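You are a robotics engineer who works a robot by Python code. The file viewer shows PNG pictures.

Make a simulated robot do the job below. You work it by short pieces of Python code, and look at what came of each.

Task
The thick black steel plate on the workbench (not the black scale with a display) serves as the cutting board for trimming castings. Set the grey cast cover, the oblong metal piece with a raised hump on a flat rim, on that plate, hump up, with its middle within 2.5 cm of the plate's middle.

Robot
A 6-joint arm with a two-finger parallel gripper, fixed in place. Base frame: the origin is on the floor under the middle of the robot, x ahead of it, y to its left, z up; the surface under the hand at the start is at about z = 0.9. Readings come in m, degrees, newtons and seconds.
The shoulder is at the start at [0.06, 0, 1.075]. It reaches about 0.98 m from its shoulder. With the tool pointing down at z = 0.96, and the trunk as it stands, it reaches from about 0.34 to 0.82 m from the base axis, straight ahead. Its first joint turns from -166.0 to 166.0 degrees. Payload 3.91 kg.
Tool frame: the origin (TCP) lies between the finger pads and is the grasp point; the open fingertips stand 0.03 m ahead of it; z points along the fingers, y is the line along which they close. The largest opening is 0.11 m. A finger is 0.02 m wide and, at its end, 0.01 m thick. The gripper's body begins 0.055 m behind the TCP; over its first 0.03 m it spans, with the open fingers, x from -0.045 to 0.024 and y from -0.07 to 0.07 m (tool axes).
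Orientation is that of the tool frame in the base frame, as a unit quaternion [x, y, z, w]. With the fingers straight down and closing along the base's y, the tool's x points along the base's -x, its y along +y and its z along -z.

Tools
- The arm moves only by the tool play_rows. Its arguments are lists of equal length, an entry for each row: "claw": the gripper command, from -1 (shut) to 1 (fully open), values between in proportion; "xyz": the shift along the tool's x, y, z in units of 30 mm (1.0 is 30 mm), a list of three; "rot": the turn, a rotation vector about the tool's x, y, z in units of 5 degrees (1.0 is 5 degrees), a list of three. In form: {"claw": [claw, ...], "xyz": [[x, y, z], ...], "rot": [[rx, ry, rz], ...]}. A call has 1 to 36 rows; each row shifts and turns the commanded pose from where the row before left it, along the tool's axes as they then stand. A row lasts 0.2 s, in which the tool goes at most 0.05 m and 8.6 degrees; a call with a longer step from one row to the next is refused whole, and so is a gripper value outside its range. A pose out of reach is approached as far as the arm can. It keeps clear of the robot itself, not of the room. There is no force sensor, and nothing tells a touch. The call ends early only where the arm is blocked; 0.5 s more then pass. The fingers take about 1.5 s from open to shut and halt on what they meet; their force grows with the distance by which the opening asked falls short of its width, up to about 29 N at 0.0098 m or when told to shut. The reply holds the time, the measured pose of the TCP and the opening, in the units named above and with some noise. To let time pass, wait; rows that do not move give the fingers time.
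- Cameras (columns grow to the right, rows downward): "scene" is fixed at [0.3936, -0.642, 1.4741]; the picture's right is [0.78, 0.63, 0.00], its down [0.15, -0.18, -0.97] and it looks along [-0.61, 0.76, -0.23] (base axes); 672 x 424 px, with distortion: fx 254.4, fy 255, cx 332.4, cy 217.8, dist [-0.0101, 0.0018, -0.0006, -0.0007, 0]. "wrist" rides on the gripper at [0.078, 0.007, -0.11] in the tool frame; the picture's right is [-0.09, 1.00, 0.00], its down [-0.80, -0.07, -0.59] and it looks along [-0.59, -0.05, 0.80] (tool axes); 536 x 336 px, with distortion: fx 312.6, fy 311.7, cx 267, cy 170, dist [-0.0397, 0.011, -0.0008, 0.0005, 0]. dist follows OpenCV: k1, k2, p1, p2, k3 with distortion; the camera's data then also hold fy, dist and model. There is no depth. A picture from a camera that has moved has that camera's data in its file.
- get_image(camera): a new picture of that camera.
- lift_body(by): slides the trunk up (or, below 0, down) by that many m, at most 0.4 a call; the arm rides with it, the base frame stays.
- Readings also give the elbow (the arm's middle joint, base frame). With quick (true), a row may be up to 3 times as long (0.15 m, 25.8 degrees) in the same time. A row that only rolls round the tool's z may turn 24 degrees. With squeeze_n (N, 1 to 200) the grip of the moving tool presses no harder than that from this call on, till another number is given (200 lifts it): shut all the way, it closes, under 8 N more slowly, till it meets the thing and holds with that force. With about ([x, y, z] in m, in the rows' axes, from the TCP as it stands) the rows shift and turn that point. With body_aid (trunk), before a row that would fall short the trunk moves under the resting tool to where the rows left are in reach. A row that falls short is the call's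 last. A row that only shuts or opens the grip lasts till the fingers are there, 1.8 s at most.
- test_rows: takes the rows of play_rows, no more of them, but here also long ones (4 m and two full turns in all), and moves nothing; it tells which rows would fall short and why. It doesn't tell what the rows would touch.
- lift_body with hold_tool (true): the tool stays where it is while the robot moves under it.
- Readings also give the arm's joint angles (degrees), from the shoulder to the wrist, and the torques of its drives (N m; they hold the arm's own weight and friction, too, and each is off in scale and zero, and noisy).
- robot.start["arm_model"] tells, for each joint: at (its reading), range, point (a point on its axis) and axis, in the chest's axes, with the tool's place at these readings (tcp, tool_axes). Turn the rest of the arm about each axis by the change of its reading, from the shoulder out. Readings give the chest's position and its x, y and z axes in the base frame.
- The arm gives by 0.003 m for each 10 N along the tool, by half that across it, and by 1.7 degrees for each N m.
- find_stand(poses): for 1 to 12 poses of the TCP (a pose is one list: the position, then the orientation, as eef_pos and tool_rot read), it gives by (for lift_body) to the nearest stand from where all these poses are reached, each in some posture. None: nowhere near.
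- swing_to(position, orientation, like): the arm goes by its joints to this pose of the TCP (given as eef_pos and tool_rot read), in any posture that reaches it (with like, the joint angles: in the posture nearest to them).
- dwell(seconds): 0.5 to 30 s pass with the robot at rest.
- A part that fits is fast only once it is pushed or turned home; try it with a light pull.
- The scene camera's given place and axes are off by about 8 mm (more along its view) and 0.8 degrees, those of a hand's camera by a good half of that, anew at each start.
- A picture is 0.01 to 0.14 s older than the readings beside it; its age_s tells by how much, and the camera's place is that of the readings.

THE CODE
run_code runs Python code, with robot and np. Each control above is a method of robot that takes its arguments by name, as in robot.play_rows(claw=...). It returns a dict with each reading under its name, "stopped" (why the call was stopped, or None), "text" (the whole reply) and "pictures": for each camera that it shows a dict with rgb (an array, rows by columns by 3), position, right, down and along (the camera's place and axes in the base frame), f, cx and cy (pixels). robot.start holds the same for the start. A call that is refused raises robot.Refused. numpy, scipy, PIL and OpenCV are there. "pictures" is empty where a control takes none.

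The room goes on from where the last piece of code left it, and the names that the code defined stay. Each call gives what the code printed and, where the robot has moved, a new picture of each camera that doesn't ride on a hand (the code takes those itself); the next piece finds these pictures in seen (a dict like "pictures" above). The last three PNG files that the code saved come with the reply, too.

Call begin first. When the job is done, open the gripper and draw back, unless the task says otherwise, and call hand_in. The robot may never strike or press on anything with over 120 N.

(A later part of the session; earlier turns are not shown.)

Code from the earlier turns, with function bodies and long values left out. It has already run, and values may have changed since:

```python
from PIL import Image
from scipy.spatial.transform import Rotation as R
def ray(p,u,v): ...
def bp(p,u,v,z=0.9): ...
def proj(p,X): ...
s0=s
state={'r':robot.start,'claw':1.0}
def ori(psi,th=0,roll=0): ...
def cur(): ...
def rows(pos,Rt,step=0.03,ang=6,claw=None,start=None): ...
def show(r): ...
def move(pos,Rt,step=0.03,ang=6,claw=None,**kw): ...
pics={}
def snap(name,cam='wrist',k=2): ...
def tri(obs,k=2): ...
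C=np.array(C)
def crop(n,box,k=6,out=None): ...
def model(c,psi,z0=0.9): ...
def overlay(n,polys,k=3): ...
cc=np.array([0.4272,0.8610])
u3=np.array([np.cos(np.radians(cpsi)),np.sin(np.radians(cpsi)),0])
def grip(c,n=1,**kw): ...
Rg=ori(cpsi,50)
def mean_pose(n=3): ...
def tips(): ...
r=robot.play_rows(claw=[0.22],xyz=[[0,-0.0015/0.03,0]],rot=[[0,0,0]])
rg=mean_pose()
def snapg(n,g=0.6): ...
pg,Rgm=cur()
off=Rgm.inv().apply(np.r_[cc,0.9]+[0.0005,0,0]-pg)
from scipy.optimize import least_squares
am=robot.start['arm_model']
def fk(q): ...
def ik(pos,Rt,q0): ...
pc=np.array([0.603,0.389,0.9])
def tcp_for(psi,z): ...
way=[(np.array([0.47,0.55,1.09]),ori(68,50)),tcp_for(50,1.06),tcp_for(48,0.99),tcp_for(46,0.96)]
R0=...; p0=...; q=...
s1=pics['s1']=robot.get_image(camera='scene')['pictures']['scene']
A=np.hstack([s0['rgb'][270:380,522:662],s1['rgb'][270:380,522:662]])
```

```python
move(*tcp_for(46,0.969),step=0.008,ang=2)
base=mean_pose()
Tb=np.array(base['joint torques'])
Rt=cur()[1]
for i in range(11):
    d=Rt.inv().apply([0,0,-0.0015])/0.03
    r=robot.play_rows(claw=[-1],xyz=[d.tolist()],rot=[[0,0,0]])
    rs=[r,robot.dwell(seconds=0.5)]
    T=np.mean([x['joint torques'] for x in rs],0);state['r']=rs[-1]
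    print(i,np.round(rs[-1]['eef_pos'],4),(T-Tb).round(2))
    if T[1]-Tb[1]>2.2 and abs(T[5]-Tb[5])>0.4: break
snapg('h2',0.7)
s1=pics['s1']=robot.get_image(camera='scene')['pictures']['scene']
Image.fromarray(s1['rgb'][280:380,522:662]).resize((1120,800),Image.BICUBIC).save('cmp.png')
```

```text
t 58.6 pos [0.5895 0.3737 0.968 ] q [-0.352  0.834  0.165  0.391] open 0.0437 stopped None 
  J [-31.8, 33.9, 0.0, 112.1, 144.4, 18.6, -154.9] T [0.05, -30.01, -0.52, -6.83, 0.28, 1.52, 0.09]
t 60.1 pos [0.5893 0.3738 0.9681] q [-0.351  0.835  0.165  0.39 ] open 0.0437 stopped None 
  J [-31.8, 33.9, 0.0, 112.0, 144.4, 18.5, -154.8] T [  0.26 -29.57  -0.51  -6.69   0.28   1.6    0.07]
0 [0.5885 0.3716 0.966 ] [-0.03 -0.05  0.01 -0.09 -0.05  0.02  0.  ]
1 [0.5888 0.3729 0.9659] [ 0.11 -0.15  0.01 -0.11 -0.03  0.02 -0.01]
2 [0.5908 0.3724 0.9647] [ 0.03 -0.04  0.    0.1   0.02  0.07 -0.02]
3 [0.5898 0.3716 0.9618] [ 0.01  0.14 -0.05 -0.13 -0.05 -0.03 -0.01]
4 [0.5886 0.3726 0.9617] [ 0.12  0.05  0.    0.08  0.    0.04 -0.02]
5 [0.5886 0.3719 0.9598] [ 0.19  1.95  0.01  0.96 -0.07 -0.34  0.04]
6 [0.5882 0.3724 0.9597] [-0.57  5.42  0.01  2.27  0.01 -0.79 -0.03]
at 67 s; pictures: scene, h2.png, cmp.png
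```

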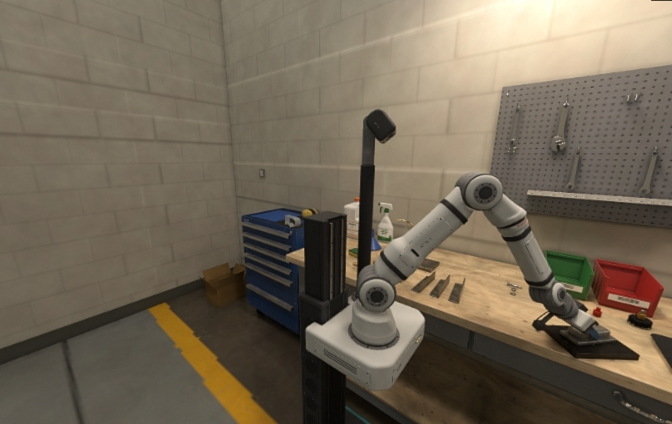

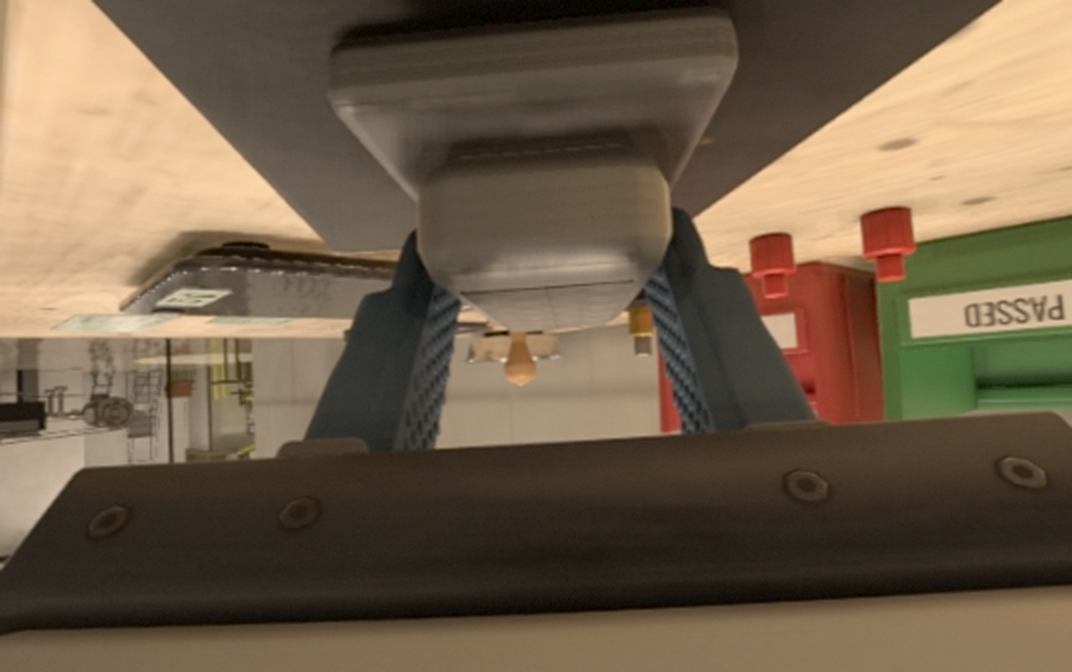

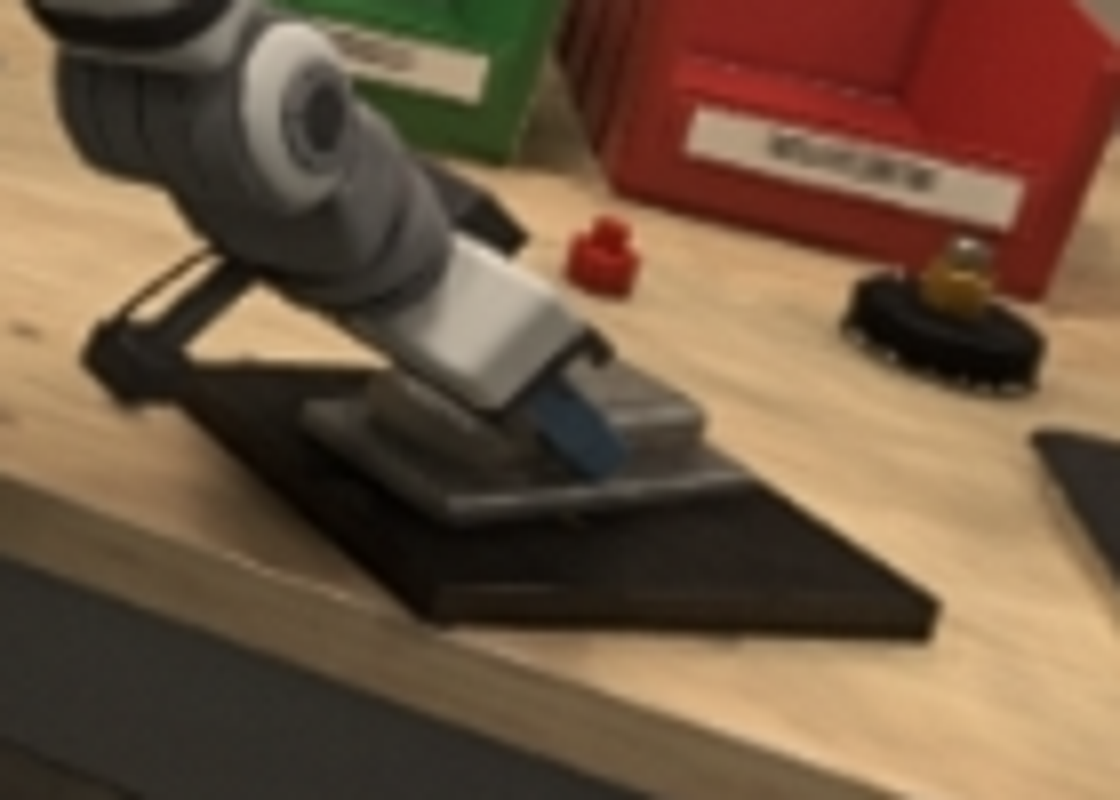

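```python
grip(0.5,1);grip(0.5,2)
p,Rt=cur()
move(p+[0,0,0.05],Rt,step=0.01)
move([0.57,0.36,1.08],ori(50,45),step=0.02,ang=3,claw=1.0)
move([0.55,0.36,1.12],ori(50,10),step=0.02,ang=3)
move([0.56,0.37,1.12],ori(35,-5),step=0.02,ang=4)
robot.dwell(seconds=1)
snap('k1');overlay('k1',[C-[0,0,0.003]]+model(pc[:2],46,0.92),2)
s1=pics['s1']=robot.get_image(camera='scene')['pictures']['scene']
Image.fromarray(s1['rgb'][280:380,522:662]).resize((1120,800),Image.BICUBIC).save('cmp.png')
```

```text
t 68.0 pos [0.5892 0.3739 0.9587] q [-0.353  0.833  0.168  0.391] open 0.0828 stopped None 
  J [-31.6, 35.1, 0.0, 112.1, 145.1, 20.1, -156.0] T [0.46, -26.53, -0.59, -5.18, 0.05, 0.9, 0.1]
t 68.5 pos [0.5892 0.3739 0.9588] q [-0.353  0.833  0.168  0.391] open 0.0828 stopped None 
  J [-31.6, 35.1, 0.0, 112.1, 145.1, 20.1, -156.0] T [0.35, -26.67, -0.49, -5.12, 0.16, 0.85, 0.07]
t 70.7 pos [0.5885 0.3716 1.0062] q [-0.354  0.833  0.169  0.391] open 0.0828 stopped None 
  J [-31.5, 29.8, 0.0, 111.5, 132.7, 15.6, -143.0] T [0.25, -25.05, -0.54, -5.84, 0.25, 0.79, 0.03]
t 71.9 pos [0.57   0.3605 1.081 ] q [-0.39   0.837  0.162  0.347] open 0.1098 stopped None 
  J [-31.0, 20.9, 0.0, 109.2, 64.5, 14.7, -77.3] T [0.26, -22.47, -0.52, -6.83, 0.35, -0.18, 0.02]
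t 75.0 pos [0.5491 0.3603 1.1192] q [-0.42   0.904  0.036  0.076] open 0.1098 stopped None 
  J [-35.6, 26.8, 0.0, 83.4, 2.8, 60.4, -15.3] T [0.13, -25.6, -0.53, -7.33, -0.02, -0.14, 0.06]
t 76.6 pos [0.5608 0.3717 1.1214] q [-0.298  0.953 -0.012 -0.041] open 0.1098 stopped None 
  J [-36.5, 37.0, 0.0, 65.9, 0.2, 82.0, 1.8] T [0.61, -29.13, -0.62, -7.1, 0.13, 0.14, 0.02]
at 78 s; pictures: scene, k1.png, k1_o.png, cmp.png
```

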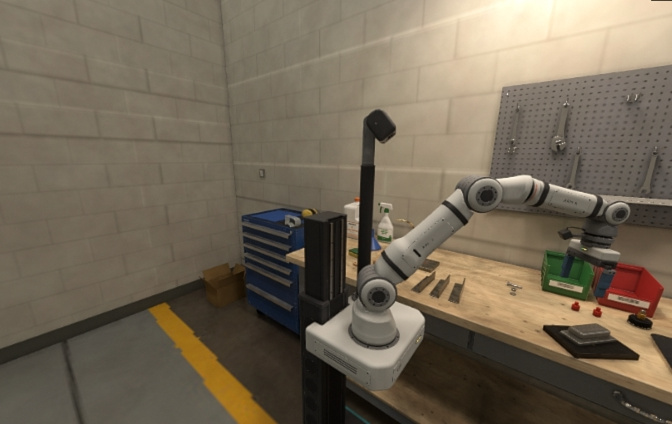

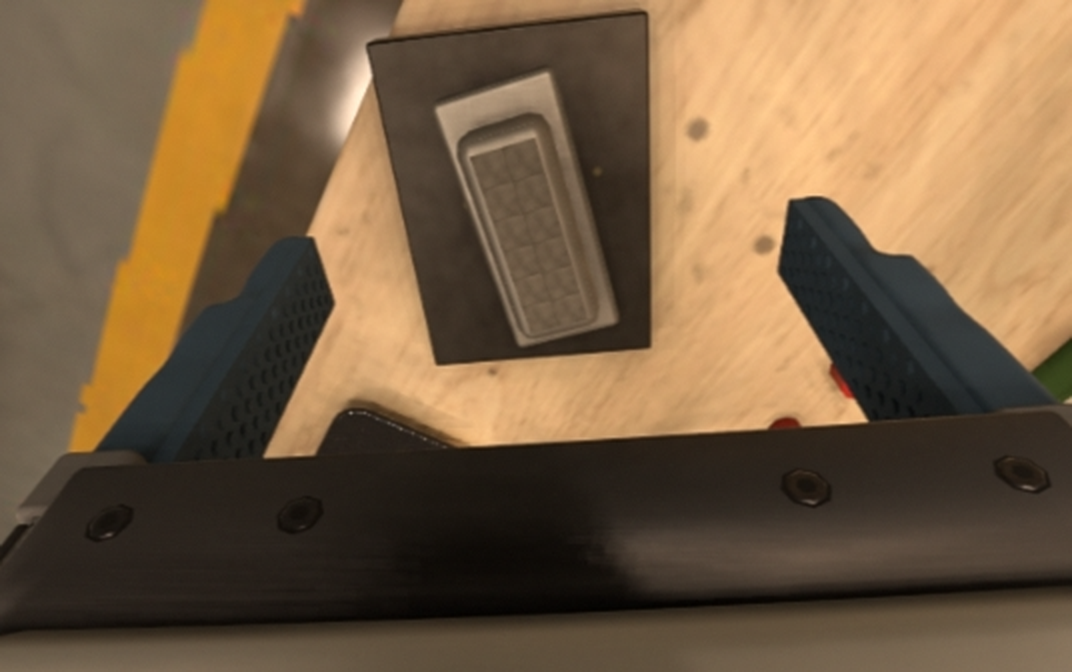

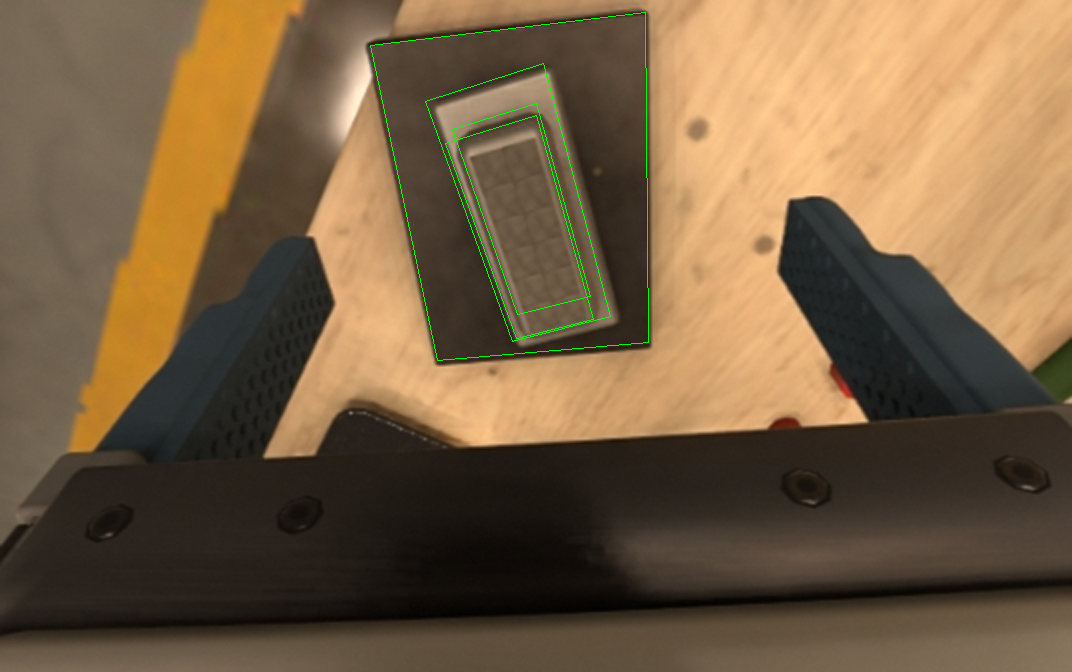

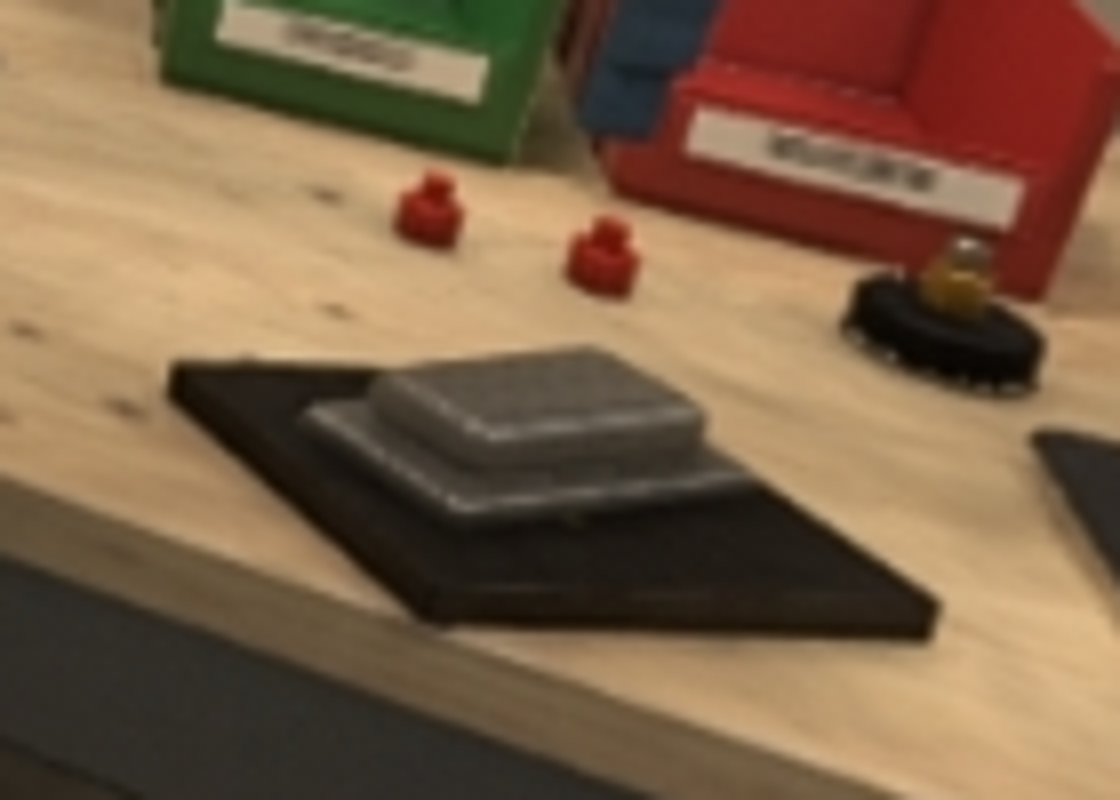

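```python
P=np.mean([bp(pics['k1'],u/2-.25,v/2-.25,0.92) for u,v in[(367,44),(648,12),(650,347),(436,364)]],0)
Q=np.mean([bp(pics['k1'],u/2-.25,v/2-.25,0.929) for u,v in[(434,105),(550,70),(620,322),(520,347)]],0)
print(P,Q,'offset mm',np.linalg.norm((P-Q)[:2])*1000)
move([0.46,0.33,1.22],ori(35,0))
robot.dwell(seconds=4)
snap('k2');overlay('k2',[C-[0,0,0.003]]+model(Q[:2],46,0.92),2)
s1=robot.get_image(camera='scene')['pictures']['scene']
Image.fromarray(np.vstack([s0['rgb'][230:380,390:672],s1['rgb'][230:380,390:672]])).resize((282*4,1200),Image.BICUBIC).save('cmp.png')
```

```text
[0.6042761  0.38971701 0.92      ] [0.60398966 0.39459231 0.929     ] offset mm 4.883708481589378
t 79.1 pos [0.4591 0.3284 1.2186] q [-0.301  0.953 -0.001  0.001] open 0.1098 stopped None 
  J [-39.5, 15.6, 0.0, 84.1, -0.2, 80.3, 4.4] T [0.59, -22.65, -0.45, -7.16, -0.11, 0.0, 0.01]
at 83 s; pictures: scene, k2.png, k2_o.png, cmp.png
```

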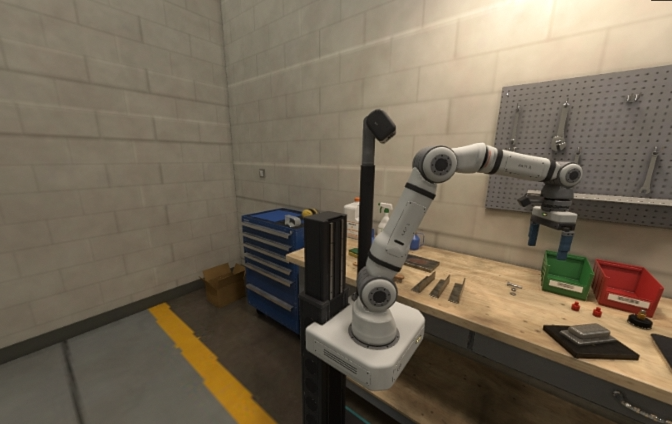

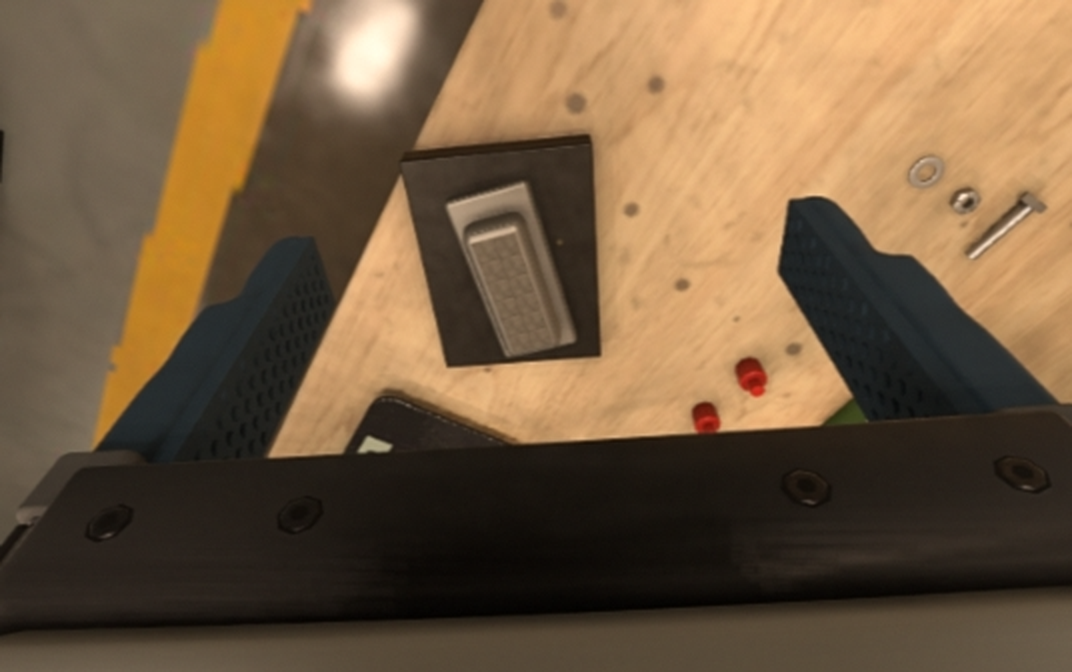

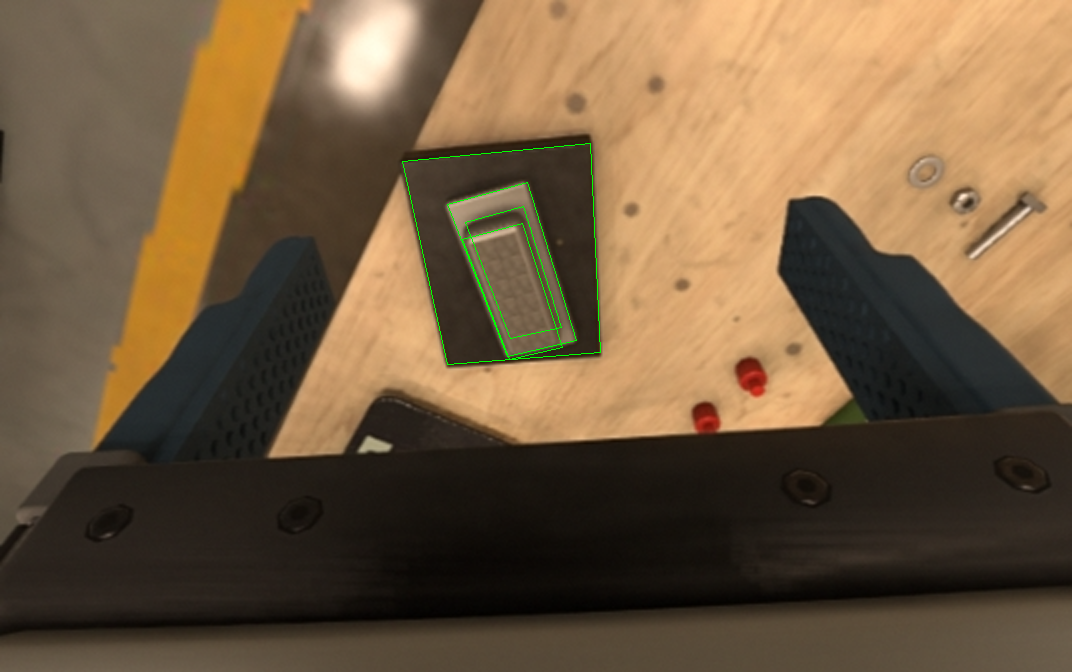

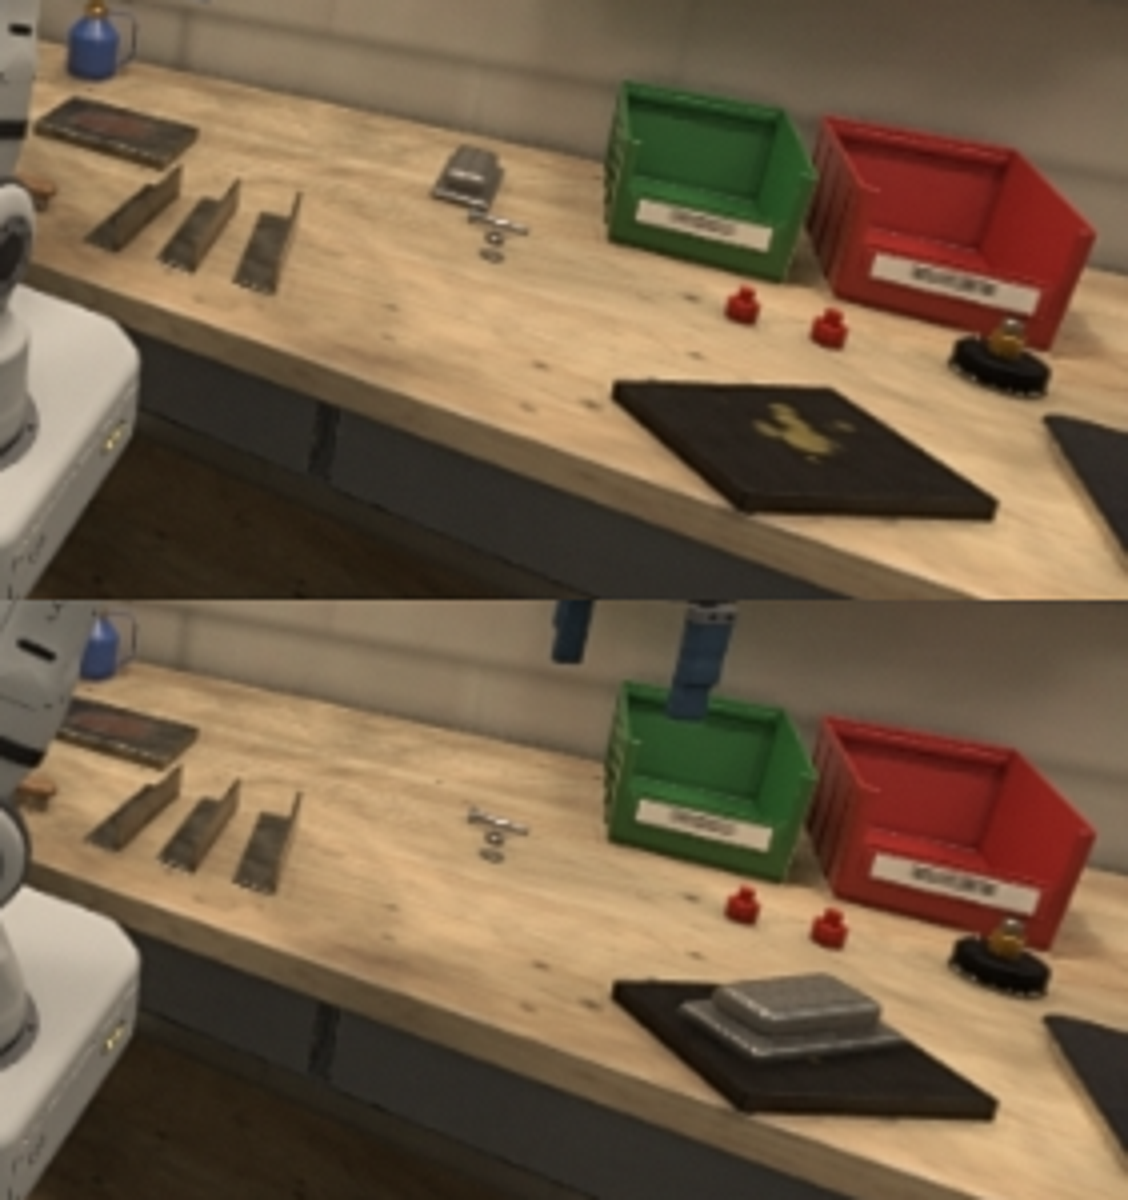

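Request:
hand_in()

```text
Handed in.
```

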